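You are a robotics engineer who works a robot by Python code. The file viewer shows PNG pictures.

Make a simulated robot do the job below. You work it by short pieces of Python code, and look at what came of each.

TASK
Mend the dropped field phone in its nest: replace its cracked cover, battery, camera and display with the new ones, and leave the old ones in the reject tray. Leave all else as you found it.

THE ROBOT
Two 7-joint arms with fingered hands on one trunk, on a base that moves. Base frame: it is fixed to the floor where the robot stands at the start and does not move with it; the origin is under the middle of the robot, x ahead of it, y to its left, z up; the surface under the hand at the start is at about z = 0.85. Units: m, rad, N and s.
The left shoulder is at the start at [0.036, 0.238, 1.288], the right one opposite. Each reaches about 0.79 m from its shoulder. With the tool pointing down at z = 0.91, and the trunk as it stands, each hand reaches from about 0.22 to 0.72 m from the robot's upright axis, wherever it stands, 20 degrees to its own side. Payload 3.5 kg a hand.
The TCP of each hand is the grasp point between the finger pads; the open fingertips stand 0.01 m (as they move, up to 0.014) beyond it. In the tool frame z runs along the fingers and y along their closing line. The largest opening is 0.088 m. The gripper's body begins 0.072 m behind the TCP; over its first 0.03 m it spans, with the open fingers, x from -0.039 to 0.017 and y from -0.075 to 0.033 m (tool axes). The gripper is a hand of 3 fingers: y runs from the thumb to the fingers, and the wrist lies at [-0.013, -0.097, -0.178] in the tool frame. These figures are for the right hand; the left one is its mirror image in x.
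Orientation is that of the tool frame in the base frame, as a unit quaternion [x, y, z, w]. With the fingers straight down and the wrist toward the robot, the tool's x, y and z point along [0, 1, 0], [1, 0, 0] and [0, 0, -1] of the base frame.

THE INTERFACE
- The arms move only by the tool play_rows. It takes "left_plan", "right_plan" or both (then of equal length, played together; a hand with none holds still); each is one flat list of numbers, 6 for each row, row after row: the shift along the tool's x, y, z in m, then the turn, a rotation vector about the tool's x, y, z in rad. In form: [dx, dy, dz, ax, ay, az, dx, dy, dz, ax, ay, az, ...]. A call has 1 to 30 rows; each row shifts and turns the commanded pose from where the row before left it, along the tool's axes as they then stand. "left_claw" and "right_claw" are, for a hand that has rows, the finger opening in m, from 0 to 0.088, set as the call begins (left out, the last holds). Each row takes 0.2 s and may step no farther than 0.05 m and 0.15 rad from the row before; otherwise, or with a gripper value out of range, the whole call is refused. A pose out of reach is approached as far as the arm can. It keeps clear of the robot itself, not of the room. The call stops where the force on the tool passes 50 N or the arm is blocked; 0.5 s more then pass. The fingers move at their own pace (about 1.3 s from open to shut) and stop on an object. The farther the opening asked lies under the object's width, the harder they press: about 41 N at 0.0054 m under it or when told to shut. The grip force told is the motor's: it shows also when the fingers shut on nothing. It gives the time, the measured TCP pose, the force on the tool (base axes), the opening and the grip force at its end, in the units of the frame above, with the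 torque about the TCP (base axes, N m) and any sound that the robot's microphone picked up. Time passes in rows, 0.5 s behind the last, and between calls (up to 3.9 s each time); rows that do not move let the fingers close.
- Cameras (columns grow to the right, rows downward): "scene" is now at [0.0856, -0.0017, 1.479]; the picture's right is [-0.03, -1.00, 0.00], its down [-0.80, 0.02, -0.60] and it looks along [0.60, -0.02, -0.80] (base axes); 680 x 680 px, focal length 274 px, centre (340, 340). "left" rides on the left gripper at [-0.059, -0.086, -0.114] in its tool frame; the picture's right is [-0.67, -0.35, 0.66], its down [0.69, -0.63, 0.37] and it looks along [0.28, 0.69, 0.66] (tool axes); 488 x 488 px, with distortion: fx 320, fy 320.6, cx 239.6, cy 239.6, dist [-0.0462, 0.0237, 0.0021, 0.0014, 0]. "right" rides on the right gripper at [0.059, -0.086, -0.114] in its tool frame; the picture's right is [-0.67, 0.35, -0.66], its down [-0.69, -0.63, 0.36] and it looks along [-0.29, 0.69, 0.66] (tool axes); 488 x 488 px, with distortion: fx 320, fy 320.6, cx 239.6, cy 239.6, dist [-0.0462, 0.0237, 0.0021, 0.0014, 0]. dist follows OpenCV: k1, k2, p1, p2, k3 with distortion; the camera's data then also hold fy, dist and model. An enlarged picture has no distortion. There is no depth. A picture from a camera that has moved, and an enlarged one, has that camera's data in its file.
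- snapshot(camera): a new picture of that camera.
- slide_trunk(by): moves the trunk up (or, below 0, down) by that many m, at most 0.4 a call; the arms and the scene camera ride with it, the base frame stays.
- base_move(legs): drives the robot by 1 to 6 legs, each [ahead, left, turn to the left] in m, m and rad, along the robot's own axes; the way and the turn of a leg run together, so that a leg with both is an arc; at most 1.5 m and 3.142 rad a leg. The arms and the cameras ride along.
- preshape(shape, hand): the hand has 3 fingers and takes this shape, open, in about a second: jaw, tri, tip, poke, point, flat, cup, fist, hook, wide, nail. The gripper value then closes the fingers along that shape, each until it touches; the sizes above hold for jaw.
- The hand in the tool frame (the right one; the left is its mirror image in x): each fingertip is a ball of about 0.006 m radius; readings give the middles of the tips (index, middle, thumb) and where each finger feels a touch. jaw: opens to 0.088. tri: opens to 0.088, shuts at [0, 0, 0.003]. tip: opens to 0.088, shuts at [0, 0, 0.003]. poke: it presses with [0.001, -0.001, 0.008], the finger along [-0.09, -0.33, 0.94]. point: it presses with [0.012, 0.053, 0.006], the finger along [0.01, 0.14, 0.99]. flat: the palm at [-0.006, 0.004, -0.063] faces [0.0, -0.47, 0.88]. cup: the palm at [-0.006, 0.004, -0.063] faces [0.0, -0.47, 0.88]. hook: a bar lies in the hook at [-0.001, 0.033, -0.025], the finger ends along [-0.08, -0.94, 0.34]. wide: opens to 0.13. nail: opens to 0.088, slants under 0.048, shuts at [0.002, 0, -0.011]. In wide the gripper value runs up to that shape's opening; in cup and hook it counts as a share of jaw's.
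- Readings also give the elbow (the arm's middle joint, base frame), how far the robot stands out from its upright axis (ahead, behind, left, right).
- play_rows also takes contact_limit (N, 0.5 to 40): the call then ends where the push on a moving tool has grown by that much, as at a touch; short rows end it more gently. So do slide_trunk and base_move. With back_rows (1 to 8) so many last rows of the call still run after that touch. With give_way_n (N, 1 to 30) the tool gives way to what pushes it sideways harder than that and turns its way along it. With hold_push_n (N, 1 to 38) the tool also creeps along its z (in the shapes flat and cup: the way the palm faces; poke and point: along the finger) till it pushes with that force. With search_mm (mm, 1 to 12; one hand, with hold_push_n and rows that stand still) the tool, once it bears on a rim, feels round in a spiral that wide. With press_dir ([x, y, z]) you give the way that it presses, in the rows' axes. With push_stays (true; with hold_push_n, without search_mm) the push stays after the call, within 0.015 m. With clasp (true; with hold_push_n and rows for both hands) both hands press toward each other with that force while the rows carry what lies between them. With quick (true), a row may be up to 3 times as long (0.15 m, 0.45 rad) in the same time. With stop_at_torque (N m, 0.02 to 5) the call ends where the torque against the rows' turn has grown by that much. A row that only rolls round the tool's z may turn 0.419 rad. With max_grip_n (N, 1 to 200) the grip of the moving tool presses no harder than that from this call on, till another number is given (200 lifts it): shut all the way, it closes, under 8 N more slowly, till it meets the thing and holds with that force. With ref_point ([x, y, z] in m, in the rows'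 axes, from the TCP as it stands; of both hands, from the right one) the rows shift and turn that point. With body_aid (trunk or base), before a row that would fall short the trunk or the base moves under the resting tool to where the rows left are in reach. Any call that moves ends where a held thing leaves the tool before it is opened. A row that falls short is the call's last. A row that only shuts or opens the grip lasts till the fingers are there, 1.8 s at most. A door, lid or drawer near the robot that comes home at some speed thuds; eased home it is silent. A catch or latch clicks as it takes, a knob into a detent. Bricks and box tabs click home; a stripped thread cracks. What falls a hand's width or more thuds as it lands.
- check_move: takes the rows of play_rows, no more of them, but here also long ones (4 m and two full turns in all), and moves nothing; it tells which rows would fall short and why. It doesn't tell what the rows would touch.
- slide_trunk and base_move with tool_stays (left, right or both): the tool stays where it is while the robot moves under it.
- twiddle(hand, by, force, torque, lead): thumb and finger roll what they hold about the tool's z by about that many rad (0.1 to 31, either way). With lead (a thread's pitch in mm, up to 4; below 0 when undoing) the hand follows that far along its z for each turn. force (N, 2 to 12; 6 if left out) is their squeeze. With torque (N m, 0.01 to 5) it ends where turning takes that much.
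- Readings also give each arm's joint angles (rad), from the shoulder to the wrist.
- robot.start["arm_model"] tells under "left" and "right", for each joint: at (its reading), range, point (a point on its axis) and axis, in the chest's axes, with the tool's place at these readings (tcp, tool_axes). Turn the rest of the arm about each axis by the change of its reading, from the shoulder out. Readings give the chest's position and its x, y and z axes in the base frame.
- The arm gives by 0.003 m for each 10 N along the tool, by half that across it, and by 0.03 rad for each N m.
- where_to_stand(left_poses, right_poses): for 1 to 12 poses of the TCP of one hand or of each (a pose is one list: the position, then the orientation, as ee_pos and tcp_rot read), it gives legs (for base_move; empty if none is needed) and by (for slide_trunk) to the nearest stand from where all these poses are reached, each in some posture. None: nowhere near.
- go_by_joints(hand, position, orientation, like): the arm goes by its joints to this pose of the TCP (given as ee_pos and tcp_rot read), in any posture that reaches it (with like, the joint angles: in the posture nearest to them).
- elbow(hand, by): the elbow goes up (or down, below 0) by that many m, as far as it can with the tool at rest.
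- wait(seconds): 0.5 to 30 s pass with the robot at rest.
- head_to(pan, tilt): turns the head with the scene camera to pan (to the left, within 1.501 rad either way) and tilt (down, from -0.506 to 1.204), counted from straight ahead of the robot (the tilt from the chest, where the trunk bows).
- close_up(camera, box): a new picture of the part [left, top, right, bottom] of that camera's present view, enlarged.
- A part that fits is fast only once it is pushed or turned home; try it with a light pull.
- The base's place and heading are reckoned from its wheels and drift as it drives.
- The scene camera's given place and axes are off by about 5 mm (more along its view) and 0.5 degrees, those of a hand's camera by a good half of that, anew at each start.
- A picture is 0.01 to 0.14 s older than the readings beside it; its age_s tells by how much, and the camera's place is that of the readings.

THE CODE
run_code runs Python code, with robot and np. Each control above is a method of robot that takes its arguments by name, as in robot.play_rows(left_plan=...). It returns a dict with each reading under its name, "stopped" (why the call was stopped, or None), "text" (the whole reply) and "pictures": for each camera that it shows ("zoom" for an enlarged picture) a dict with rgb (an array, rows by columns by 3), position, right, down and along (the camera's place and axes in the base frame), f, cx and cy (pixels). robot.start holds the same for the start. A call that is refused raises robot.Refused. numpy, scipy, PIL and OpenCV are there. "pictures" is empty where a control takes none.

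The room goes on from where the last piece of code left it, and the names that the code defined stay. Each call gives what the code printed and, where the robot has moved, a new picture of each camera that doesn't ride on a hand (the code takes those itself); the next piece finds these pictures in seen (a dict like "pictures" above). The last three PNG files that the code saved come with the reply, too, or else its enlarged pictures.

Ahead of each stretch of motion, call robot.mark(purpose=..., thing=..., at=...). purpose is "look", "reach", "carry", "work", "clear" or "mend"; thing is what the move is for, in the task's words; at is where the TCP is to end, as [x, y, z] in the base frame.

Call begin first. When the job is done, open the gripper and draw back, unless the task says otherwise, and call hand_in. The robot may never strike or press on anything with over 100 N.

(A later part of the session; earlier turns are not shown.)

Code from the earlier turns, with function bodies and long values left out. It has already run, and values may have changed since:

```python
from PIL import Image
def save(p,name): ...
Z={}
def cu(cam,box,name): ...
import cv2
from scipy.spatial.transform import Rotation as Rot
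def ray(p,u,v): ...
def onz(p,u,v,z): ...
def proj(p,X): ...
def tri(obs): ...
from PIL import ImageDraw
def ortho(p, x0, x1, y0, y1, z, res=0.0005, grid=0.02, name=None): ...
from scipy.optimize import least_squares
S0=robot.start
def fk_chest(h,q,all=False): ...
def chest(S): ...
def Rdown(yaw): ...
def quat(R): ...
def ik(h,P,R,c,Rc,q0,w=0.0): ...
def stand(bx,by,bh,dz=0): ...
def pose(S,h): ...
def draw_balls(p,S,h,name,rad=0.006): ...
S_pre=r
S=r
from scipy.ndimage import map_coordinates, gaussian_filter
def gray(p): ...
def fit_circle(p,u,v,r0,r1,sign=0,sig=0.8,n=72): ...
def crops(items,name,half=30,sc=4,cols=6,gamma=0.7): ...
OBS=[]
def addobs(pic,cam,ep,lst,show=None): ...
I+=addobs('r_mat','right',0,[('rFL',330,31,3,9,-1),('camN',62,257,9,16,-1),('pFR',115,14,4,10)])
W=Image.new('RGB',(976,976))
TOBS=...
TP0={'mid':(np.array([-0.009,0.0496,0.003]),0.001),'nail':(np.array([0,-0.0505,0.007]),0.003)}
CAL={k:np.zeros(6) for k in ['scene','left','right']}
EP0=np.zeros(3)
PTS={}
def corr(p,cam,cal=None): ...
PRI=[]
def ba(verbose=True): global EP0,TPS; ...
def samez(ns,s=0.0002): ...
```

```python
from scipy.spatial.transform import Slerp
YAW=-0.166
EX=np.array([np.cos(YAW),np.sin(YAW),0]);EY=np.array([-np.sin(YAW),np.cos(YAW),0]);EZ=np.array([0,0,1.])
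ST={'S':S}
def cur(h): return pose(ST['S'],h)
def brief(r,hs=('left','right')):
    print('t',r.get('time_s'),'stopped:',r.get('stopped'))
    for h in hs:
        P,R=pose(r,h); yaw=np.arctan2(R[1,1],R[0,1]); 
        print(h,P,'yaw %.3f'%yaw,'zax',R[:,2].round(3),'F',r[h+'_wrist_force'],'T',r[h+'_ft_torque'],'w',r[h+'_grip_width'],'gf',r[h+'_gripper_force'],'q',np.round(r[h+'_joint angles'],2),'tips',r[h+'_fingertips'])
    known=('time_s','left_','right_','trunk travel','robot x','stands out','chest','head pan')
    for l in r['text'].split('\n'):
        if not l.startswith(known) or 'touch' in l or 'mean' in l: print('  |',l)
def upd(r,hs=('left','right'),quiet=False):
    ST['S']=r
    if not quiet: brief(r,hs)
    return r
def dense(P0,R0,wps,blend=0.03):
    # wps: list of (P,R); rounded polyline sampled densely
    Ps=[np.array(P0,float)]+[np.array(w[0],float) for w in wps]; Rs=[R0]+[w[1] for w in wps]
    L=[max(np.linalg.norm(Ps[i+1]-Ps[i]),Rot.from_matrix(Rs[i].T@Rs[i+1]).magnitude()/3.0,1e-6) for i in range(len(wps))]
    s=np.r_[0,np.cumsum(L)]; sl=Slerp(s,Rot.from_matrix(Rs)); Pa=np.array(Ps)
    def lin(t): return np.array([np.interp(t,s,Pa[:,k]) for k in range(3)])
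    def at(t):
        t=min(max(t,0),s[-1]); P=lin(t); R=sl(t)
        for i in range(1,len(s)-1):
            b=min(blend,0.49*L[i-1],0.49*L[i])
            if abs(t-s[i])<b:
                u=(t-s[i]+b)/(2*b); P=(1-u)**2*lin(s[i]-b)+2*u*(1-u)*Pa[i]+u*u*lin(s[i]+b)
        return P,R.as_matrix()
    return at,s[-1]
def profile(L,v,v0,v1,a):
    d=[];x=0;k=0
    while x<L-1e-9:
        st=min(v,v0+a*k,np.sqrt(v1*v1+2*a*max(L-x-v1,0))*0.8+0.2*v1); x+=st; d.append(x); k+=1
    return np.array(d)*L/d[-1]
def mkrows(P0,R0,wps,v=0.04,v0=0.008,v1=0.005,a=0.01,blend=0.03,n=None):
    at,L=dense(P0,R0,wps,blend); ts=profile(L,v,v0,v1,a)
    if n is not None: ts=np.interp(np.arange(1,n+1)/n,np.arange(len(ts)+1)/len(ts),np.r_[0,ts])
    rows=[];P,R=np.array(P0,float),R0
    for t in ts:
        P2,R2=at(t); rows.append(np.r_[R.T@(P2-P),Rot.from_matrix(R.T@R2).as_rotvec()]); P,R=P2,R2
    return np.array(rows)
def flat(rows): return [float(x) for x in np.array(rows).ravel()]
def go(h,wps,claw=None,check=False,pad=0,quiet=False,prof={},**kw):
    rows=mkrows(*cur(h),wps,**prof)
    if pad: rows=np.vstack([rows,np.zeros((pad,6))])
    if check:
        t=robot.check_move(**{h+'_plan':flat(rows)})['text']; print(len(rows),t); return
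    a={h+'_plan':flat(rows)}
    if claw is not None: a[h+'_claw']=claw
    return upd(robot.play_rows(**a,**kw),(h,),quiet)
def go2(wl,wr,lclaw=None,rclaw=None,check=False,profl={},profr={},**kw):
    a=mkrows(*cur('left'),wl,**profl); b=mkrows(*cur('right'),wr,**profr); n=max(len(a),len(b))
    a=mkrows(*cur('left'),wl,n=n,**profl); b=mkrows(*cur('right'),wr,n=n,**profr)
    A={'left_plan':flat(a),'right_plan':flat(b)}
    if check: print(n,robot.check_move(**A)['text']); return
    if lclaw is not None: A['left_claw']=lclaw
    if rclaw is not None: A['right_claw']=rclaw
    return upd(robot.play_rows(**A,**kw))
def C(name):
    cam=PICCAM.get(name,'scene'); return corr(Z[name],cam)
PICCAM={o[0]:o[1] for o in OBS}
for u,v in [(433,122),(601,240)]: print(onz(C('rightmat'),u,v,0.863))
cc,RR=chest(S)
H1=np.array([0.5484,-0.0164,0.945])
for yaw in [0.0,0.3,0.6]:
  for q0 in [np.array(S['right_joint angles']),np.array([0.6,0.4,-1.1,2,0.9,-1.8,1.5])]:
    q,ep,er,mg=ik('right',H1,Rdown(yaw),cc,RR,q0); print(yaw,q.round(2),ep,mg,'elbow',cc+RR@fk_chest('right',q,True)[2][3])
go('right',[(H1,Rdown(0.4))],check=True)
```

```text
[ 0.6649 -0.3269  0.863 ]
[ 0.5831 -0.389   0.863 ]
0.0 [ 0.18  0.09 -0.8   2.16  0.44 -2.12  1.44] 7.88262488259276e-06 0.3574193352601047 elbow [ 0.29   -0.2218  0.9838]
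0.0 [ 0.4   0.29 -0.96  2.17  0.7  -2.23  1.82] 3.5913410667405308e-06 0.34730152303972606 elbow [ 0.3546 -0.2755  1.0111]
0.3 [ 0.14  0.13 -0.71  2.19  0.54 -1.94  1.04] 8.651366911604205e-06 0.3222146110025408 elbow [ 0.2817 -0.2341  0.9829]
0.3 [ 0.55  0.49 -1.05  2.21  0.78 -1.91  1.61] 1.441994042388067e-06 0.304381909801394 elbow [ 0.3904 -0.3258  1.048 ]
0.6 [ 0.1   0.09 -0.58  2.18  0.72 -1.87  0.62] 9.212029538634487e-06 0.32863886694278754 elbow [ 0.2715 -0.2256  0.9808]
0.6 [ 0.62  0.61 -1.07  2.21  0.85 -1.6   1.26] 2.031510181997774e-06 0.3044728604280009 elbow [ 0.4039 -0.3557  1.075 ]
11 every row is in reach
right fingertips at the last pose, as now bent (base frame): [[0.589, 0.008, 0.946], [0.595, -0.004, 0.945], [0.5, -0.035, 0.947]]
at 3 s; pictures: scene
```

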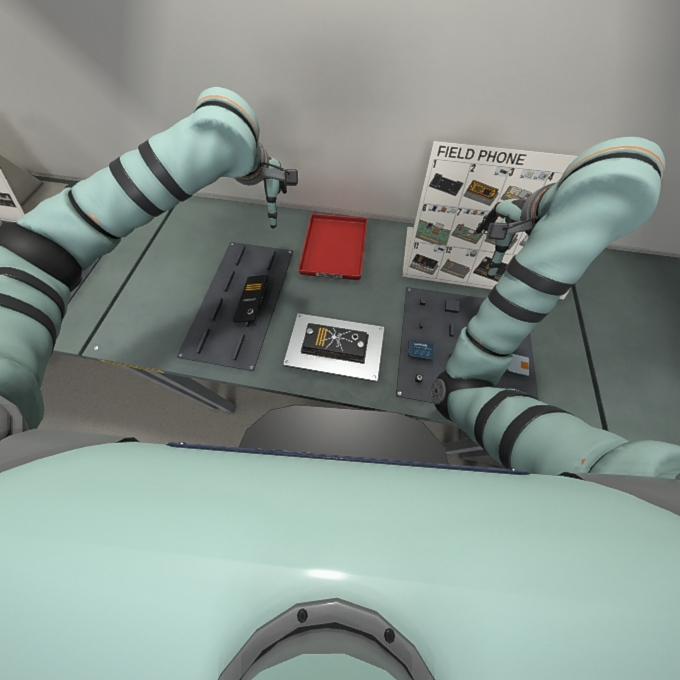

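```python
robot.mark(purpose='reach',thing='right thumb screw of the cracked cover',at=H1.tolist())
upd(robot.preshape(shape='tip',hand='right'),('right',))
r=go('right',[(H1,Rdown(0.4))],claw=0.032)
def snap(cam,name,box=None):
    p=robot.snapshot(camera=cam)['pictures'][cam] if box is None else robot.close_up(camera=cam,box=[float(b) for b in box])['pictures']['zoom']
    Z[name]=p; PICCAM[name]=cam; PICS[name]=ST['S']; save(p,name+'.png'); return p
PICS={}
FULL={}
def zoom_at(cam,X,name,size=None,keep=True):
    p=robot.snapshot(camera=cam)['pictures'][cam]; u,v=proj(corr(p,cam),X)[0]
    W=p['rgb'].shape[0]; size=size or W/6.; h=size/2
    u=min(max(u,h),W-h); v=min(max(v,h),W-h)
    return snap(cam,name,[u-h,v-h,u+h,v+h])
snap('right','r2'); zoom_at('right',PTS['sR'],'r2a',160)
```

```text
t 4.3 stopped: None
right [ 0.6376 -0.2224  1.0974] yaw -0.062 zax [-0.    -0.003 -1.   ] F [0.5, 1.3, -0.2] T [0.01, -0.02, 0.02] w 0.086 gf 0.0 q [ 0.56 -0.16  0.26  2.26  1.07 -2.84  1.04] tips [[0.0, 0.0485, 0.0013], [-0.0082, -0.0037, -0.0373], [-0.0005, -0.0503, 0.0005]]
t 7.5 stopped: None
right [ 0.5468 -0.0168  0.9456] yaw 0.399 zax [-0.004  0.005 -1.   ] F [-0.3, -0.6, 0.6] T [-0.01, 0.02, -0.03] w 0.0316 gf 0.1 q [ 0.23  0.24 -0.75  2.21  0.67 -1.92  1.07] tips [[-0.0005, 0.0228, 0.0032], [-0.0084, -0.0028, -0.0394], [-0.0002, -0.0229, 0.0021]]
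  | right joints allow a turn about the tool's z of: [0.698, -5.236]
at 8 s; pictures: scene, r2.png, r2a.png
```

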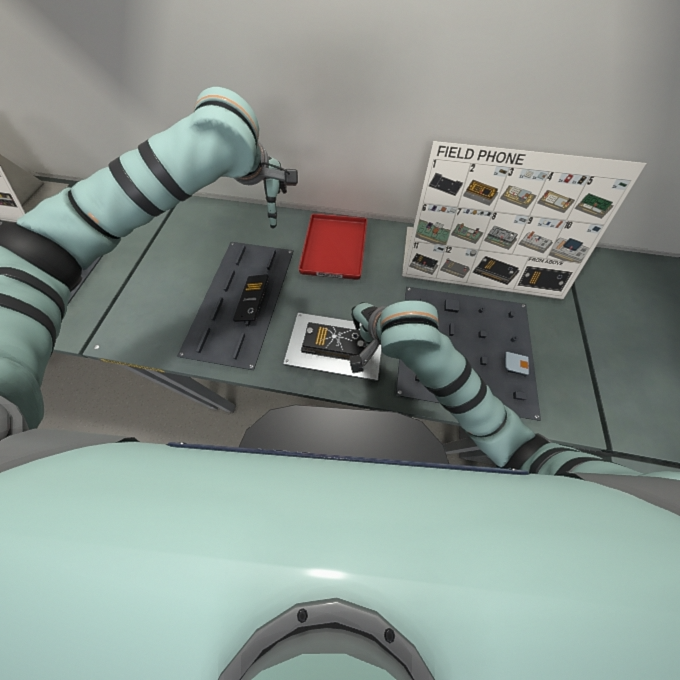

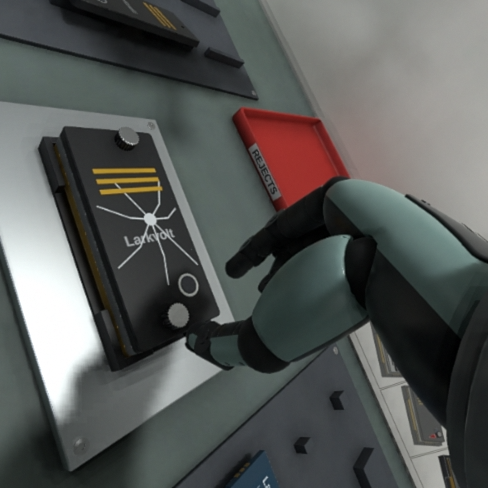

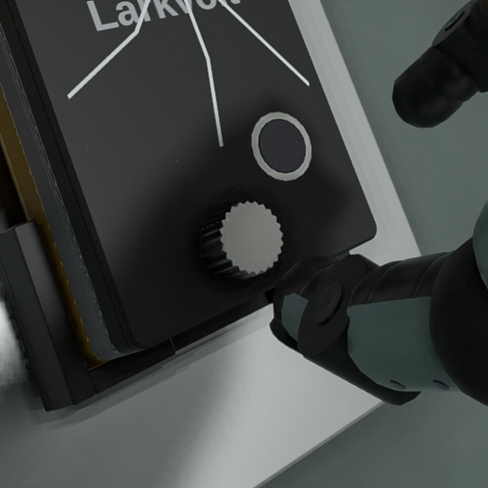

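```python
RAD={'crack':(0.0043,-1),'lensO':(0.0075,-1),'lensN':(0.0075,-1),'camN':(0.0052,-1),'sL':(0.007,-1),'sR':(0.007,-1)}
for n in ['pFL','pFR','pNL','pNR']: RAD[n]=(0.004,0)
for n in ['lFL','lFR','lNL','lNR','rFL','rFR','rNL','rNR']: RAD[n]=(0.004,-1)
def auto(cam,tag,names,lo=0.45,hi=1.35):
    I=[]
    for n in names:
        nm=f'{tag}_{n}'; p=zoom_at(cam,PTS[n],nm); pc=C(nm); u,v=proj(pc,PTS[n])[0]
        rp=RAD[n][0]*p['f']/np.dot(PTS[n]-p['position'],p['along'])
        it=addobs(nm,cam,1,[(n,u,v,rp*lo,rp*hi,RAD[n][1])])[0]; I.append((it,rp))
    s=240;cols=5; W=Image.new('RGB',(s*cols,s*((len(I)+cols-1)//cols)))
    for i,(it,rp) in enumerate(I):
        half=int(rp*1.8)+2; crops([it[:3]+(it[3]+' %.0f,%.0f'%it[1:3],it[4])],'tmp_.jpg',half=half,sc=max(1,int(round(s/2/half))))
        W.paste(Image.open('tmp_.jpg').resize((s,s)),((i%cols)*s,(i//cols)*s))
    W.save('auto.png')
auto('right','r2',['crack','lensO','sL','sR','pFL','pNR','lFR','rFL'])
snap('scene','rightmat_c',[430,290,560,425]); snap('scene','poster_c',[500,170,640,310])
Image.open('auto.png').save('auto.png')
```

```text
at 8 s; pictures: rightmat_c.png, poster_c.png, auto.png
```

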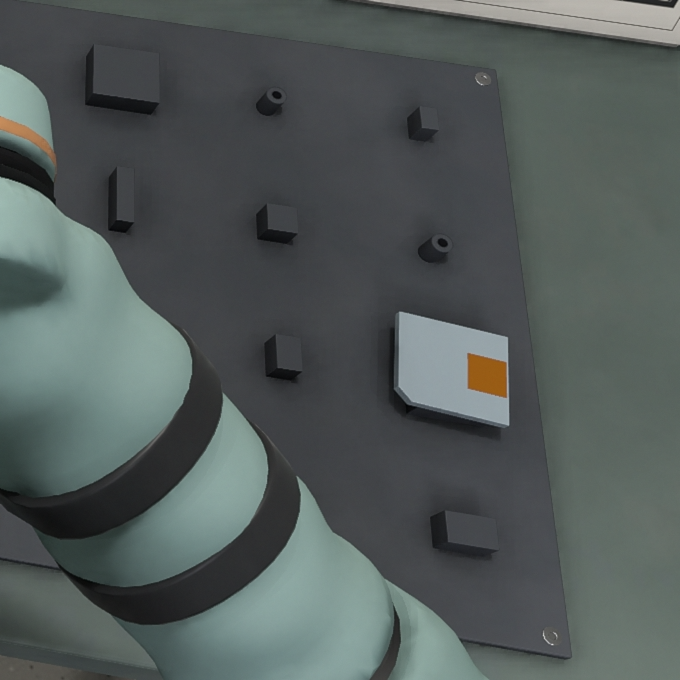

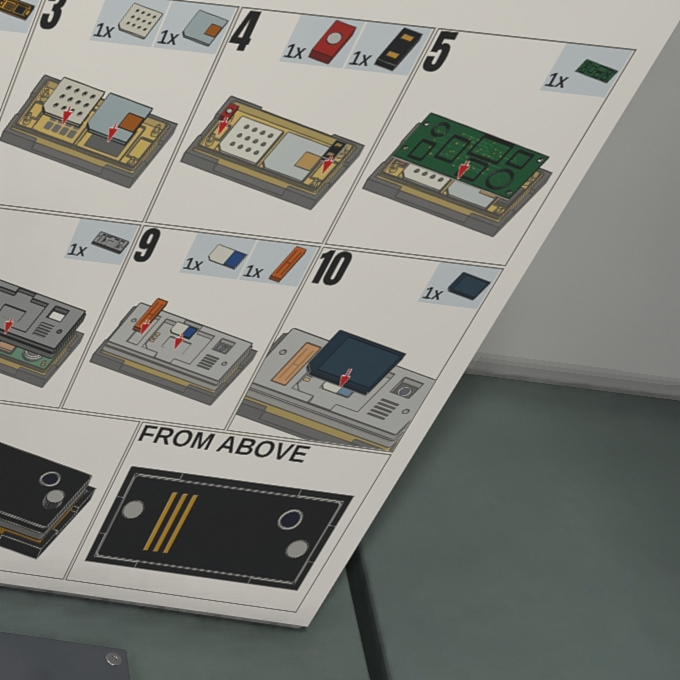

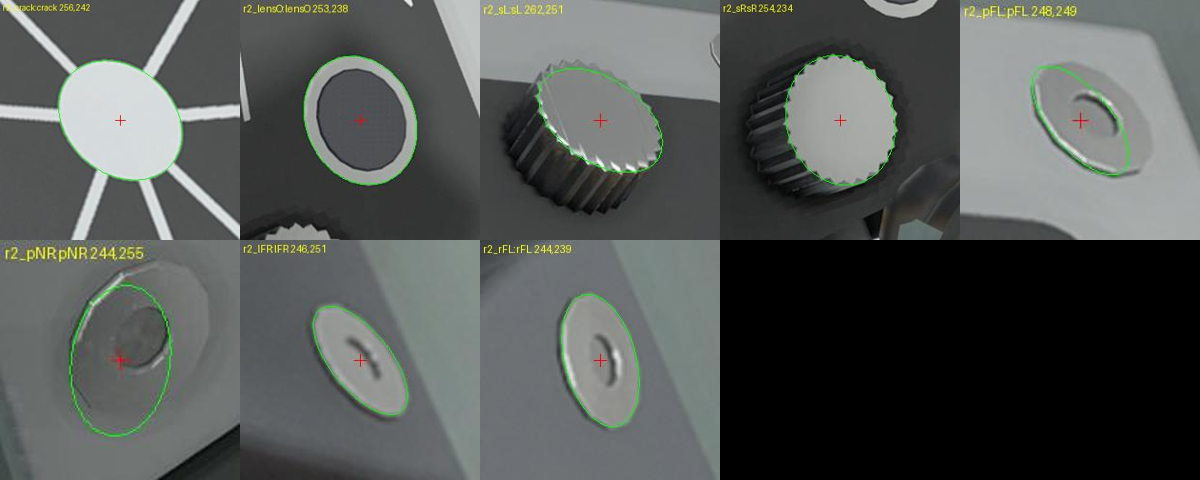

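```python
addobs('r2_pFL','right',1,[('pFL',253.4,248.6)]); addobs('r2_pNR','right',1,[('pNR',260.7,237.5)]); addobs('r2_sL','right',1,[('sL',261,248.5)])
addobs('rightmat_c','scene',1,[('rFR',483,78.5,4,12,-1),('h1',276.5,95),('h2',442.5,243),('rNR',550.5,636)])
addobs('rightmat','scene',0,[('h1',435,122),('h2',603,241)])
addobs('r_mat','right',0,[('h1',471,253)])
addobs('tip_right0','right',0,[('h1',47,416.5)]); PICCAM['tip_right0']='right'
PRI[1]=samez(['lFL','lFR','lNL','lNR','rFL','rFR','rNL','rNR']); PRI.append(samez(['h1','h2'],0.0003))
ba()
```

```text
l1a {}
l1b {}
l_cover {}
l_phone {}
leftmat {}
leftmat_b {}
phone {}
phone_b {}
r1a {}
r1b {}
r2_crack {}
r2_lFR {}
r2_lensO {}
r2_pFL {}
r2_pNR {}
r2_rFL {}
r2_sL {}
r2_sR {}
r_mat {'rFL': (np.float64(0.3), np.float64(1.1)), 'pFR': (np.float64(0.4), np.float64(0.9)), 'h1': (np.float64(0.2), np.float64(-0.6))}
rightmat {}
rightmat_b {}
rightmat_c {}
tip_right0 {}
tip_right0 mid [ 0.1 -0. ]
tip_left0 mid [-0.   0.1]
tip_right1 nail [-0.1 -0.4]
tip_left1 nail [ 0.1 -0. ]
s_cover nail [0.1 0.8]
rightmat nail [ 0.4 -0.6]
scene [0.0019 0.0025 0.0054 0.0034 0.0026 0.0086] [0.002  0.0019 0.0011 0.0013 0.0016 0.0011]
left [-0.0025 -0.0034 -0.0002 -0.0021  0.0001  0.0009] [0.0027 0.0023 0.0019 0.0009 0.0008 0.0013]
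right [-0.0034  0.0051  0.0003 -0.0002 -0.0002 -0.0004] [0.0016 0.002  0.0012 0.0008 0.0007 0.0011]
ep [ 0.0001  0.0005 -0.0006] {'mid': array([-0.0087,  0.0496,  0.0032]), 'nail': array([-0.0004, -0.056 ,  0.0025])}
camN [ 0.4809 -0.1467  0.8742] [1.  0.5 1.6]
crack [0.5688 0.044  0.8926] [1.1 0.4 1.3]
h1 [ 0.6644 -0.3283  0.8641] [1.6 1.1 2. ]
h2 [ 0.5822 -0.3898  0.8641] [1.4 1.3 2. ]
hN1 [0.7521 0.2489 0.8687] [1.3 0.7 1.5]
hN2 [0.636  0.2757 0.8644] [3.8 3.1 6.4]
lFL [0.8885 0.3503 0.8521] [1.7 1.2 1.3]
lFR [0.8599 0.1782 0.8521] [1.5 0.7 1.3]
lNL [0.5376 0.4093 0.8522] [1.3 1.3 1.3]
lNR [0.5086 0.2368 0.8521] [1.2 0.8 1.3]
lensN [0.6463 0.2531 0.8742] [1.9 1.2 2.4]
lensO [ 0.5704 -0.0045  0.8926] [1.1 0.4 1.3]
pFL [0.6427 0.1319 0.8592] [1.2 0.5 1.2]
pFR [ 0.6084 -0.0697  0.8592] [1.  0.5 1.2]
pNL [0.52   0.1526 0.8592] [1.  0.5 1.2]
pNR [ 0.486  -0.0492  0.8592] [0.9 0.4 1.2]
rFL [ 0.732  -0.1529  0.8521] [1.1 0.5 1.3]
rFR [ 0.6826 -0.4436  0.8522] [0.9 0.8 1.3]
rNL [ 0.4509 -0.1053  0.8521] [0.9 0.5 1.3]
rNR [ 0.4017 -0.3954  0.8521] [0.8 0.8 1.3]
sL [0.5796 0.0994 0.9007] [1.1 0.4 1.2]
sR [ 0.548  -0.0161  0.9006] [1.  0.4 1.3]
at 8 s; pictures: none, as the robot has not moved
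```

```python
G=np.array([PTS['sR'][0],PTS['sR'][1],0.9028])
robot.mark(purpose='reach',thing='right thumb screw of the cracked cover',at=G.tolist())
r=go('right',[(G+[0,0,0.015],Rdown(0.4)),(G,Rdown(0.4))],claw=0.024,contact_limit=3,prof=dict(v=0.005,v0=0.005,v1=0.002,a=0.002,blend=0.005))
snap('right','r3'); zoom_at('right',PTS['sR'],'r3a',120); zoom_at('scene',PTS['sR'],'s3a',70)
```

```text
t 10.2 stopped: stopped in row 10 (right hand): the force on the tool changed by as much as was asked; the commanded pose now lies on the row's line, as far along as the tool got
right [ 0.5485 -0.0165  0.9055] yaw 0.399 zax [ 0.003 -0.007 -1.   ] F [-0.1, -0.1, 1.7] T [-0.03, -0.02, -0.04] w 0.0227 gf 0.1 q [ 0.21  0.29 -0.81  2.12  0.55 -1.72  1.03] tips [[0.0007, 0.0185, 0.0044], [-0.0072, -0.0028, -0.0385], [-0.0002, -0.019, 0.0027]]
  | right_touch: [[0.0023, 0.0189, 0.0098], -, -]
  | right joints allow a turn about the tool's z of: [0.698, -5.236]
  | stopped in row 10 (right hand): the force on the tool changed by as much as was asked; the commanded pose now lies on the row's line, as far along as the tool got
at 10 s; pictures: scene, r3.png, r3a.png, s3a.png
```

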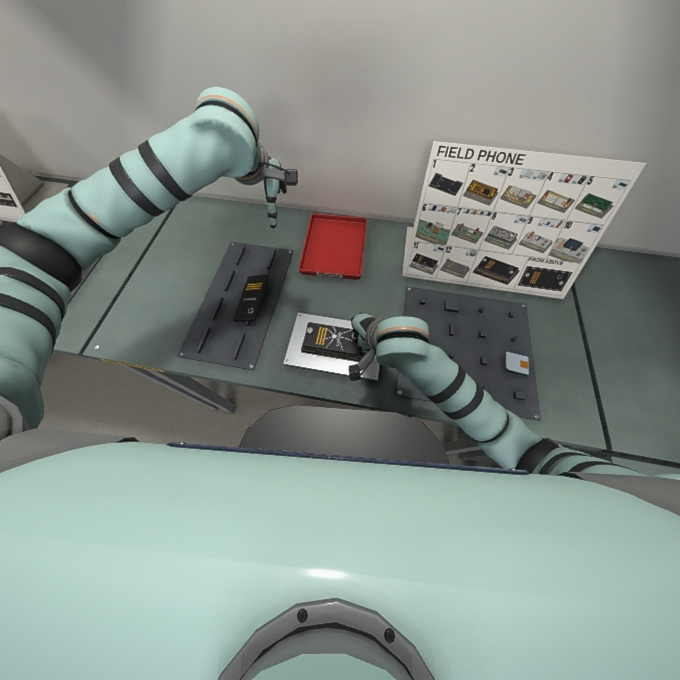

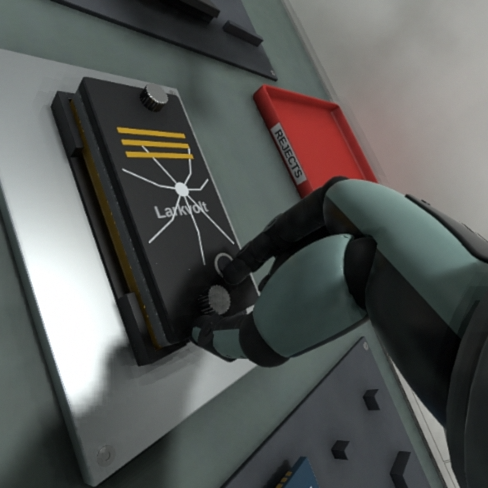

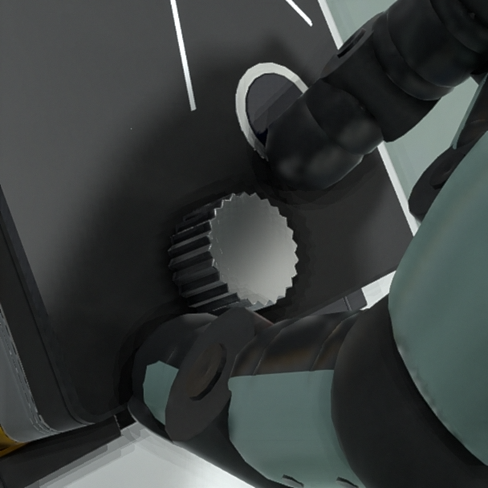

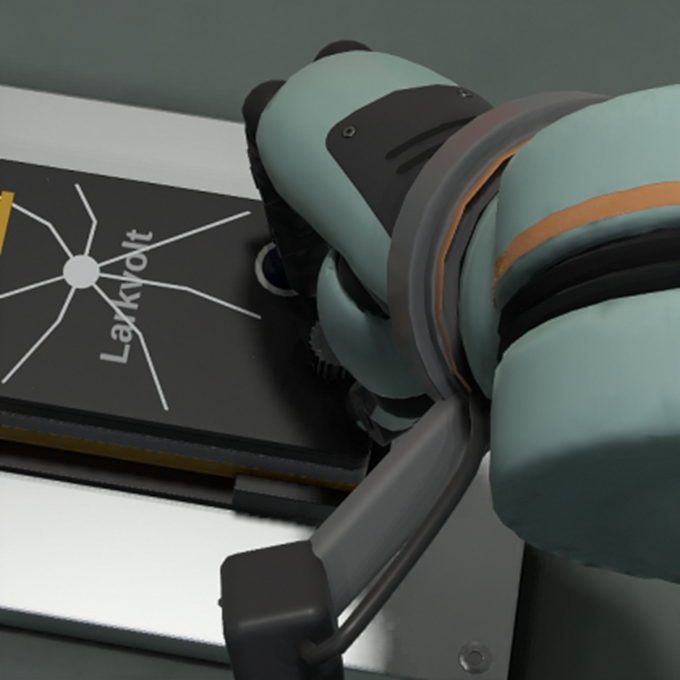

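```python
PRI.append(lambda P:(P['crack'][2]-0.8955)/0.0005)
auto('right','r3',['crack','sR','lFR','rFL'])
ba()
P,R=cur('right'); print('screw top in tool',R.T@(PTS['sR']-P))
```

```text
l1a {}
l1b {}
l_cover {}
l_phone {}
leftmat {'pFL': (np.float64(-0.5), np.float64(0.4))}
leftmat_b {}
phone {}
phone_b {}
r1a {}
r1b {}
r2_crack {}
r2_lFR {}
r2_lensO {}
r2_pFL {}
r2_pNR {}
r2_rFL {}
r2_sL {}
r2_sR {}
r3_crack {'crack': (np.float64(-0.4), np.float64(-0.6))}
r3_lFR {'lFR': (np.float64(0.7), np.float64(-1.8))}
r3_rFL {}
r3_sR {}
r_mat {'rFL': (np.float64(0.2), np.float64(1.2)), 'pFR': (np.float64(0.2), np.float64(0.9))}
rightmat {}
rightmat_b {}
rightmat_c {}
tip_right0 {}
tip_right0 mid [-0.2  0. ]
tip_left0 mid [-0.1  0.2]
tip_right1 nail [-0.1 -0.3]
tip_left1 nail [ 0.  -0.1]
s_cover nail [0.1 0.8]
rightmat nail [ 0.4 -0.5]
scene [0.004  0.005  0.005  0.002  0.0036 0.0078] [0.0019 0.0019 0.001  0.0012 0.0016 0.0011]
left [-0.0019 -0.0023 -0.0003 -0.0028 -0.0004 -0.0007] [0.0026 0.0022 0.0019 0.0008 0.0008 0.001 ]
right [-0.0042  0.0084 -0.0007 -0.0001 -0.001  -0.0018] [0.0015 0.002  0.0011 0.0008 0.0006 0.0009]
ep [-0.      0.0002 -0.0002] {'mid': array([-0.0088,  0.0501,  0.0026]), 'nail': array([-0.0004, -0.0562,  0.002 ])}
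camN [ 0.4808 -0.1467  0.8756] [0.9 0.5 1.4]
crack [0.568  0.0436 0.8951] [0.9 0.4 0.5]
h1 [ 0.6644 -0.3286  0.8661] [1.6 1.1 1.8]
h2 [ 0.582 -0.39   0.866] [1.4 1.3 1.8]
hN1 [0.7515 0.2481 0.8705] [1.2 0.7 1.2]
hN2 [0.6347 0.2742 0.8677] [3.6 3.  6.1]
lFL [0.8879 0.3493 0.8539] [1.6 1.1 0.9]
lFR [0.8593 0.1774 0.8537] [1.3 0.7 0.9]
lNL [0.5372 0.4079 0.8539] [1.3 1.1 0.9]
lNR [0.5083 0.2361 0.8539] [1.1 0.7 0.9]
lensN [0.6458 0.2523 0.8761] [1.8 1.2 2.3]
lensO [ 0.5696 -0.0045  0.895 ] [1.  0.4 0.6]
pFL [0.6422 0.1315 0.8611] [1.1 0.5 0.9]
pFR [ 0.6081 -0.07    0.8611] [1.  0.4 0.9]
pNL [0.5195 0.1521 0.8611] [0.9 0.5 0.9]
pNR [ 0.4856 -0.0491  0.8611] [0.8 0.4 0.9]
rFL [ 0.732  -0.1534  0.8539] [1.  0.5 0.9]
rFR [ 0.6826 -0.4444  0.8539] [0.9 0.7 0.9]
rNL [ 0.4507 -0.1053  0.8539] [0.9 0.5 0.9]
rNR [ 0.4015 -0.3953  0.8539] [0.8 0.8 1. ]
sL [0.5787 0.099  0.9029] [1.  0.4 0.8]
sR [ 0.5473 -0.0162  0.9029] [1.  0.4 0.9]
screw top in tool [ 0.0007 -0.001   0.0026]
at 10 s; pictures: r3_lFR.png, r3_rFL.png, auto.png
```

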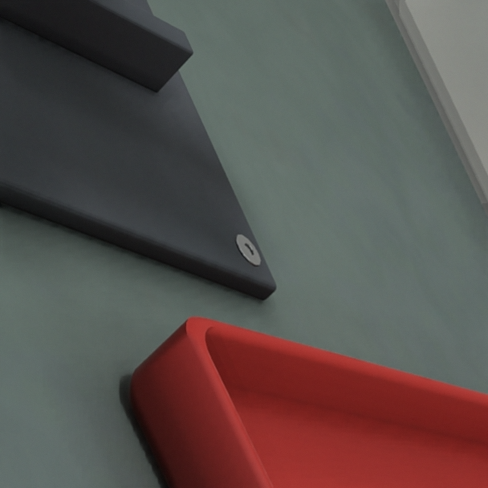

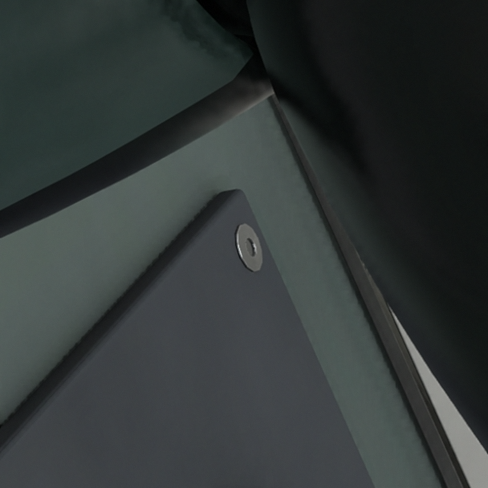

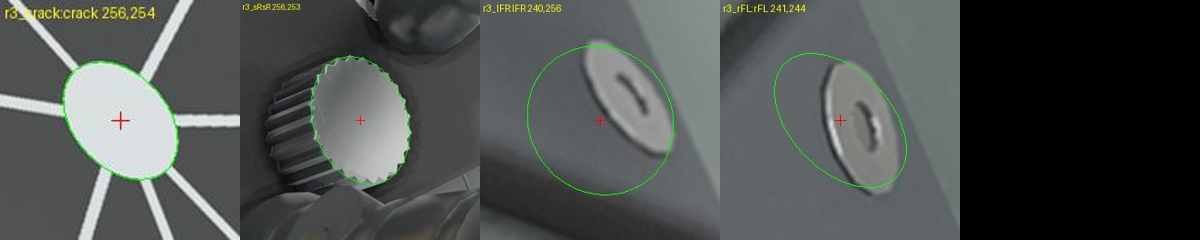

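```python
def blob(p,u,v,r,sign=1):
    g=gaussian_filter(gray(p),0.8)*sign; H,W=g.shape
    x0,x1,y0,y1=max(0,int(u-r)),min(W,int(u+r)),max(0,int(v-r)),min(H,int(v+r))
    sub=g[y0:y1,x0:x1]; s8=((sub-sub.min())/(np.ptp(sub)+1e-9)*255).astype(np.uint8)
    _,m=cv2.threshold(s8,0,255,cv2.THRESH_OTSU); cs,_=cv2.findContours(m,cv2.RETR_EXTERNAL,cv2.CHAIN_APPROX_NONE)
    cs=[c for c in cs if len(c)>12]
    c=min(cs,key=lambda c:np.linalg.norm(c[:,0].mean(0)+[x0,y0]-[u,v])/np.sqrt(len(c)))
    e=cv2.fitEllipse(cv2.convexHull(c).astype(np.float32)+np.float32([x0,y0])); return e[0][0],e[0][1],e
addobs('r3_lFR','right',1,[('lFR',248.5,249.5)]); addobs('r3_rFL','right',1,[('rFL',249,247)])
def ba(verbose=True,only=None):
    global EP0,TPS
    names=sorted({o[3] for o in OBS}); cams=['scene','left','right']; tn=list(TP0)
    for n in names:
        if n not in PTS:
            ob=[(corr(Z[o[0]],o[1]),o[4],o[5]) for o in OBS if o[3]==n]
            try: X=tri(ob)[0] if len(ob)>1 else None
            except Exception: X=None
            if X is None or not 0.8<X[2]<1.0: X=onz(*ob[0],0.87)
            PTS[n]=X
    pics=sorted({(o[0],o[1],o[2]) for o in OBS}); grp={k:[o for o in OBS if o[:3]==k] for k in pics}
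    vk=lambda pic:tuple(np.round(Z[pic]['position'],4)); views=sorted({vk(k[0]) for k in pics})
    b=21+3*len(tn); b2=b+3*len(names)
    x0=np.r_[np.concatenate([CAL[k] for k in cams]),EP0,np.concatenate([TP0[k][0] for k in tn]),np.concatenate([PTS[n] for n in names]),np.zeros(6*len(views))]
    def unpack(x):
        return {k:x[6*i:6*i+6] for i,k in enumerate(cams)},x[18:21],{k:x[21+3*i:24+3*i] for i,k in enumerate(tn)},{n:x[b+3*i:b+3*i+3] for i,n in enumerate(names)},{v:x[b2+6*i:b2+6*i+6] for i,v in enumerate(views)}
    def f(x,rep=False):
        cal,e,tp,pts,vw=unpack(x); res=[]; Re=Rot.from_euler('z',e[2]).as_matrix(); cache={}
        for k in pics:
            v=vk(k[0])
            if v not in cache: cache[v]=corr(Z[k[0]],k[1],cal[k[1]]+vw[v])
            p=dict(Z[k[0]]); p.update({a:cache[v][a] for a in ['position','right','down','along']}); X=np.array([pts[o[3]] for o in grp[k]])
            if k[2]==0: X=(X-[0.6,0,0])@Re.T+[0.6+e[0],e[1],0]
            d=proj(p,X)-np.array([o[4:6] for o in grp[k]]); D=np.linalg.norm(X-p['position'],axis=1)[:,None]
            mm=d/p['f']*D; sg=np.sqrt((0.7/p['f']*D)**2+0.00015**2); res.append((mm/sg).ravel())
            if rep:
                bad={o[3]:(m*1000).round(1).tolist() for o,m in zip(grp[k],mm) if np.abs(m).max()>rep}
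                if bad: print(k[0],bad)
        for pic,cam,h,St,n,u,v in TOBS:
            P,R=pose(St,h); t=tp[n]*([-1,1,1] if h=='left' else [1,1,1]); X=P+R@t; p=corr(Z[pic],cam,cal[cam])
            mm=(proj(p,X)[0]-[u,v])/p['f']*np.linalg.norm(X-p['position']); res.append(mm/0.0007)
        for k in cams: res.append(cal[k]/((1 if k=='scene' else 0.6)*np.array([0.006,0.006,0.006,0.0035,0.0035,0.006])))
        res.append(e/[0.006,0.006,0.01])
        for k in tn: res.append((tp[k]-TP0[k][0])/TP0[k][1])
        res.append([(pts[n][2]-0.87)/0.3 for n in names])
        for v in views: res.append(vw[v]/np.array([0.001]*3+[0.0003]*3))
        for g in PRI: res.append(np.atleast_1d(g(pts)))
        return np.concatenate(res)
    s=least_squares(f,x0,loss='soft_l1',f_scale=2.0,x_scale=0.001,max_nfev=12)
    cal,EP0,TPS,pts,vw=unpack(s.x); CAL.update(cal); PTS.update(pts)
    if verbose:
        f(s.x,rep=0.0005); sd=np.sqrt(np.diag(np.linalg.inv(s.jac.T@s.jac)))
        for i,k in enumerate(cams): print(k,CAL[k],sd[6*i:6*i+6])
        print('view rms',np.sqrt(np.mean(np.array(list(vw.values()))**2,0)))
        for i,n in enumerate(names):
            if only is None or n in only: print(n,PTS[n],(sd[b+3*i:b+3*i+3]*1000).round(1))
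import time; t=time.time(); ba(only=['sL','sR','h1','h2','crack','rFL']); print(time.time()-t)
P,R=cur('right'); print('screw top in tool',R.T@(PTS['sR']-P))
```

```text
r_mat {'h1': [-0.2, -0.8]}
scene [0.0023 0.0043 0.0038 0.0025 0.0028 0.0077] [0.0022 0.0021 0.0014 0.0014 0.0017 0.0013]
left [-0.0042 -0.0016  0.0003 -0.0027 -0.0005 -0.001 ] [0.0029 0.0025 0.0021 0.0009 0.0009 0.0011]
right [-0.0034  0.0055 -0.0016  0.0004 -0.0009 -0.0024] [0.0017 0.002  0.0013 0.0008 0.0007 0.001 ]
view rms [0.0004 0.0004 0.0002 0.0001 0.0002 0.0001]
crack [0.5677 0.0435 0.8952] [1.1 0.5 0.5]
h1 [ 0.6636 -0.3279  0.8668] [2.  1.3 2. ]
h2 [ 0.5819 -0.3894  0.8668] [1.7 1.5 2. ]
rFL [ 0.7308 -0.1528  0.8552] [1.2 0.6 0.9]
sL [0.5785 0.0988 0.9032] [1.1 0.5 0.7]
sR [ 0.5471 -0.0163  0.9032] [1.1 0.5 0.8]
5.737957715988159
screw top in tool [ 0.0007 -0.0012  0.0023]
at 10 s; pictures: none, as the robot has not moved
```

```python
robot.mark(purpose='work',thing='right thumb screw of the cracked cover',at=[0.5473,-0.0163,0.907])
upd(robot.play_rows(right_plan=[0.0006,-0.001,-0.0002,0,0,0]),('right',))
r=upd(robot.twiddle(hand='right',by=-12.6,lead=-0.5),('right',))
zoom_at('right',PTS['sR'],'r4a',120)
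```

```text
t 10.9 stopped: None
right [ 0.5473 -0.0183  0.9047] yaw 0.399 zax [ 0.003 -0.007 -1.   ] F [0.1, 0.2, 0.9] T [0.01, 0.0, 0.02] w 0.0235 gf 0.1 q [ 0.2   0.3  -0.81  2.12  0.55 -1.72  1.03] tips [[0.0007, 0.0185, 0.0044], [-0.0072, -0.0028, -0.0385], [-0.0002, -0.019, 0.0027]]
  | right_touch: [[0.0016, 0.0203, 0.0107], -, -]
  | right joints allow a turn about the tool's z of: [0.698, -5.236]
t 24.2 stopped: the grip shut on nothing
right [ 0.5469 -0.0124  0.9123] yaw 1.709 zax [ 0.01   0.003 -1.   ] F [-0.9, -1.6, 0.6] T [-0.03, -0.01, -0.01] w 0.0001 gf 9.6 q [ 0.71  0.62 -1.02  1.86  1.63 -1.28 -0.31] tips [[0.0032, -0.0046, -0.0003], [-0.0069, -0.0024, -0.0493], [-0.0042, -0.0065, 0.0012]]
  | left_mean force: [-0.14, -0.03, -0.18]
  | right_mean force: [-0.37, -0.69, 2.33]
  | fingers rolled: -1.937
  | strokes: 2
  | stopped: the grip shut on nothing
at 24 s; pictures: scene, r4a.png
```

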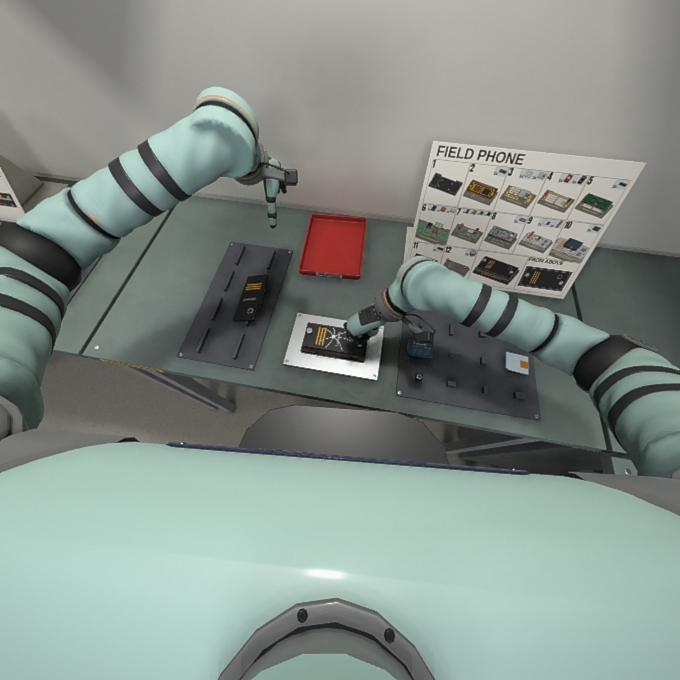

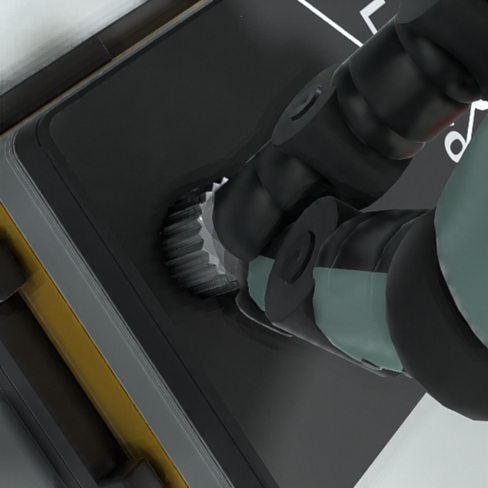

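```python
robot.mark(purpose='mend',thing='right thumb screw of the cracked cover',at=[0.5471,-0.0163,0.916])
P,R=cur('right')
r=go('right',[(np.array([0.5471,-0.0163,0.917]),Rdown(1.709))],claw=0.02)
r=upd(robot.preshape(shape='tri',hand='right'),('right',))
snap('right','r5'); zoom_at('right',PTS['sR'],'r5a',120)
auto('right','r5',['crack','sR','lensO','sL'])
```

```text
t 24.9 stopped: None
right [ 0.5475 -0.0159  0.918 ] yaw 1.709 zax [-0.002  0.002 -1.   ] F [-0.5, 0.1, 0.6] T [0.01, -0.01, 0.02] w 0.0102 gf 0.0 q [ 0.72  0.63 -1.01  1.86  1.66 -1.29 -0.31] tips [[0.0004, 0.0116, 0.0035], [-0.0072, -0.0026, -0.0411], [-0.0011, -0.0154, 0.003]]
  | right joints allow a turn about the tool's z of: [2.269, -4.014]
t 25.9 stopped: None
right [ 0.5475 -0.0158  0.9178] yaw 1.709 zax [-0.002  0.002 -1.   ] F [1.5, 0.5, -0.1] T [0.03, -0.01, 0.01] w 0.0854 gf 0.1 q [ 0.72  0.63 -1.01  1.86  1.66 -1.29 -0.31] tips [[0.0055, 0.0483, 0.0032], [-0.0093, 0.0458, 0.0044], [0.0, -0.0491, 0.0026]]
at 26 s; pictures: scene, r5_lensO.png, r5_sL.png, auto.png
```

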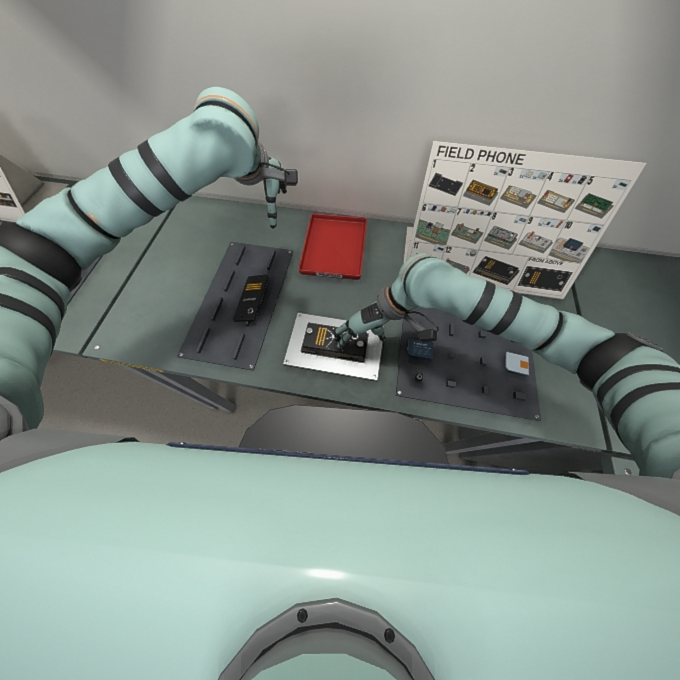

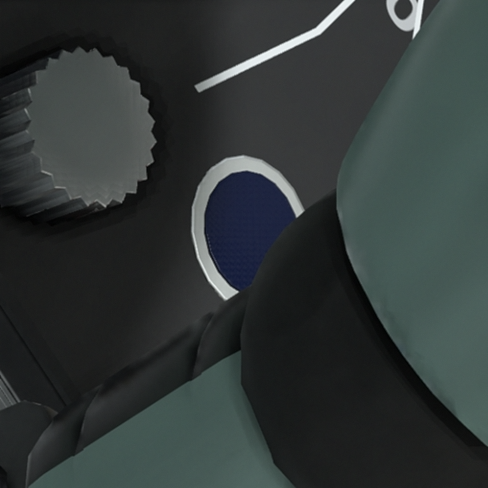

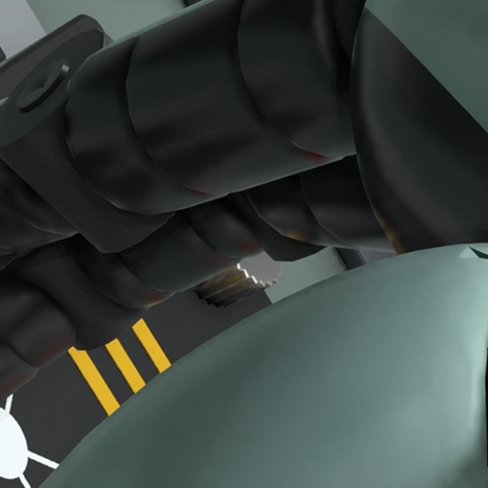

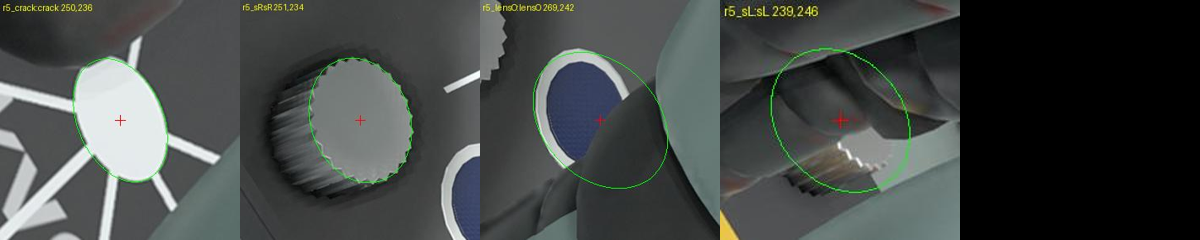

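```python
def drop(*pics): OBS[:]=[o for o in OBS if o[0] not in pics]
drop('r5_lensO','r5_sL')
OBS[:]=[(o[0],o[1],o[2],'sR2',o[4],o[5]) if o[0]=='r5_sR' else o for o in OBS]
PTS['sR2']=PTS['sR'].copy()
PRI.append(lambda P:(P['sR2']-P['sR'])/[0.0001,0.0001,0.0005])
ba(only=['sL','sR','sR2','h1','h2','crack','rFL'])
snap('right','r5')
```

```text
r_mat {'h1': [-0.2, -0.8]}
scene [0.0022 0.0041 0.0039 0.0025 0.0032 0.0082] [0.0022 0.0021 0.0014 0.0013 0.0014 0.0012]
left [-0.005  -0.0017  0.0009 -0.0023 -0.0004 -0.0011] [0.003  0.0025 0.002  0.0008 0.0008 0.0008]
right [-0.0037  0.005  -0.0014 -0.     -0.0008 -0.0025] [0.0016 0.0019 0.0013 0.0006 0.0005 0.0007]
view rms [0.0003 0.0005 0.0002 0.0002 0.0002 0.0001]
crack [0.5671 0.0437 0.8954] [0.4 0.4 0.5]
h1 [ 0.6629 -0.3273  0.8668] [1.7 1.2 2. ]
h2 [ 0.5813 -0.3887  0.8668] [1.5 1.4 2. ]
rFL [ 0.7302 -0.1524  0.8551] [0.7 0.5 0.8]
sL [0.578  0.0989 0.9032] [0.5 0.4 0.6]
sR [ 0.5466 -0.0161  0.9031] [0.4 0.4 0.6]
sR2 [ 0.5466 -0.0161  0.903 ] [0.4 0.4 0.6]
at 26 s; pictures: r5.png
```

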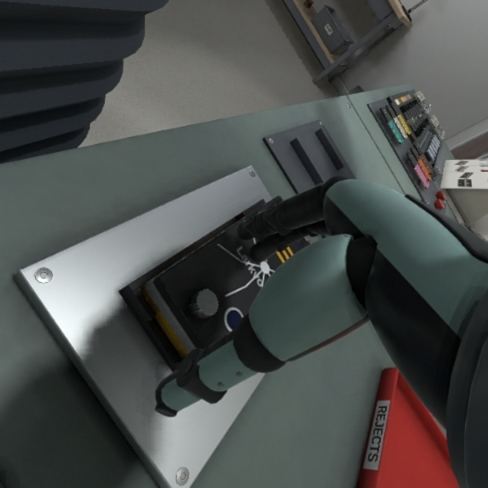

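```python
auto('right','r5',['pNR','pFR','pNL'])
SR=PTS['sR'].copy(); OFF=np.array([-0.002,0.001,0])
def tcp_for(X,R,off,z): 
    P=X-R@off; P[2]=z; return P
robot.mark(purpose='reach',thing='right thumb screw of the cracked cover',at=[SR[0],SR[1],0.905])
R=Rdown(0.1)
r=go('right',[(tcp_for(SR,R,OFF,0.914),R)],claw=0.026,prof=dict(v=0.048,v0=0.02,v1=0.015,a=0.02))
```

```text
t 28.9 stopped: None
right [ 0.5442 -0.0145  0.9124] yaw 0.093 zax [ 0.007 -0.004 -1.   ] F [0.1, -0.5, -0.5] T [-0.02, 0.01, 0.04] w 0.0244 gf 0.0 q [ 0.21  0.22 -0.87  2.11  0.44 -1.95  1.41] tips [[0.0066, 0.0191, 0.0044], [-0.0085, 0.0194, 0.0029], [0.0009, -0.019, 0.0027]]
  | right joints allow a turn about the tool's z of: [0.524, -5.585]
at 29 s; pictures: scene, r5_pFR.png, r5_pNL.png, auto.png
```

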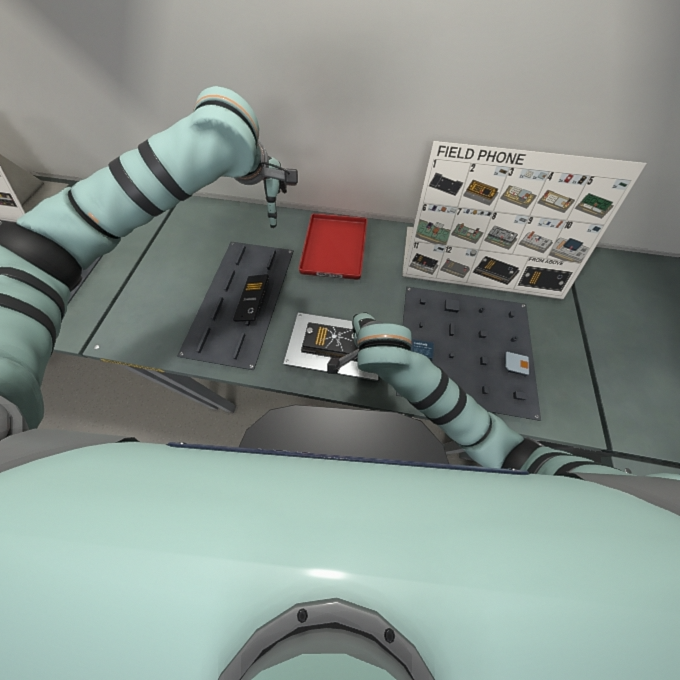

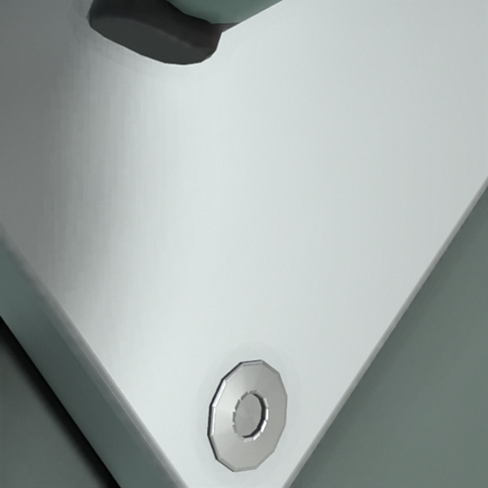

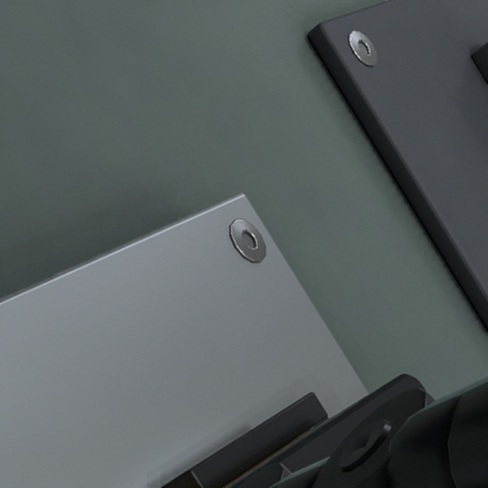

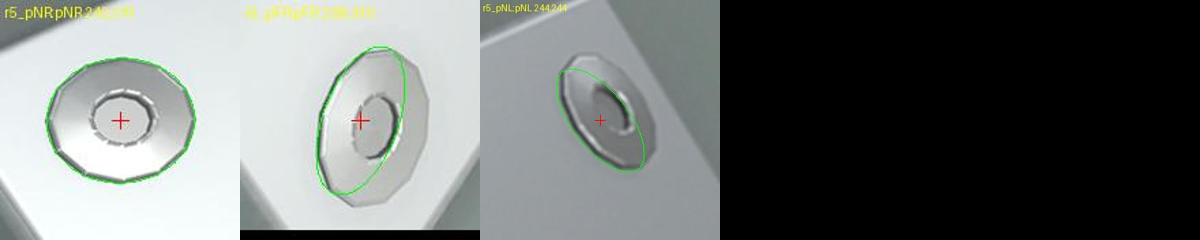

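```python
addobs('r5_pFR','right',1,[('pFR',248.5,415.5)]); addobs('r5_pNL','right',1,[('pNL',248,240.5),('lNR',363,48)])
ba(only=['sL','sR','h1','h2'])
SR=PTS['sR'].copy(); OFF=np.array([-0.001,0.001,0])
R=Rdown(0.1)
r=go('right',[(tcp_for(SR,R,OFF,0.9055),R)],prof=dict(v=0.004,v0=0.004,v1=0.002,a=0.002),contact_limit=4)
robot.mark(purpose='work',thing='right thumb screw of the cracked cover',at=[SR[0],SR[1],0.9055])
r=upd(robot.play_rows(right_plan=[0]*6,right_claw=0.0,max_grip_n=18),('right',))
zoom_at('right',PTS['sR'],'r6a',120)
```

```text
r_mat {'h1': [-0.2, -0.8]}
scene [0.0015 0.0035 0.0041 0.003  0.0026 0.0082] [0.0019 0.002  0.0013 0.0012 0.0013 0.0012]
left [-0.0045 -0.0013  0.0006 -0.0024 -0.0004 -0.0013] [0.0029 0.0024 0.002  0.0008 0.0008 0.0008]
right [-0.0035  0.0042 -0.0011  0.0003 -0.0006 -0.0022] [0.0016 0.0015 0.0012 0.0005 0.0005 0.0005]
view rms [0.0004 0.0005 0.0002 0.0002 0.0002 0.0001]
h1 [ 0.663  -0.3274  0.8668] [1.7 1.2 1.9]
h2 [ 0.5814 -0.3888  0.8667] [1.4 1.4 1.9]
sL [0.5782 0.0986 0.9033] [0.5 0.4 0.6]
sR [ 0.5468 -0.0164  0.9032] [0.4 0.3 0.6]
t 29.9 stopped: None
right [ 0.5458 -0.0154  0.9064] yaw 0.106 zax [-0.003 -0.006 -1.   ] F [-0.1, 0.6, -0.4] T [0.03, 0.0, -0.01] w 0.0244 gf 0.1 q [ 0.21  0.23 -0.87  2.09  0.44 -1.92  1.4 ] tips [[0.0066, 0.0191, 0.0044], [-0.0085, 0.0194, 0.0029], [0.0009, -0.019, 0.0027]]
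  | right joints allow a turn about the tool's z of: [0.524, -5.585]
t 31.5 stopped: None
right [ 0.5462 -0.016   0.9054] yaw 0.106 zax [-0.003 -0.006 -1.   ] F [-1.6, 1.9, 0.3] T [-0.01, -0.01, -0.02] w 0.0048 gf 18.3 q [ 0.21  0.23 -0.87  2.09  0.44 -1.92  1.4 ] tips [[0.0082, 0.0057, 0.003], [-0.0079, 0.0085, 0.0032], [0.0002, -0.0087, 0.0019]]
  | left_mean force: [0.09, 0.05, -0.13]
  | right_mean force: [-0.2, 0.08, 0.39]
  | right_touch: [[0.0052, 0.0049, 0.0035], [-0.005, 0.0067, 0.0055], [0.0, -0.0051, 0.0026]]
  | right joints allow a turn about the tool's z of: [0.524, -5.585]
at 32 s; pictures: scene, r6a.png
```

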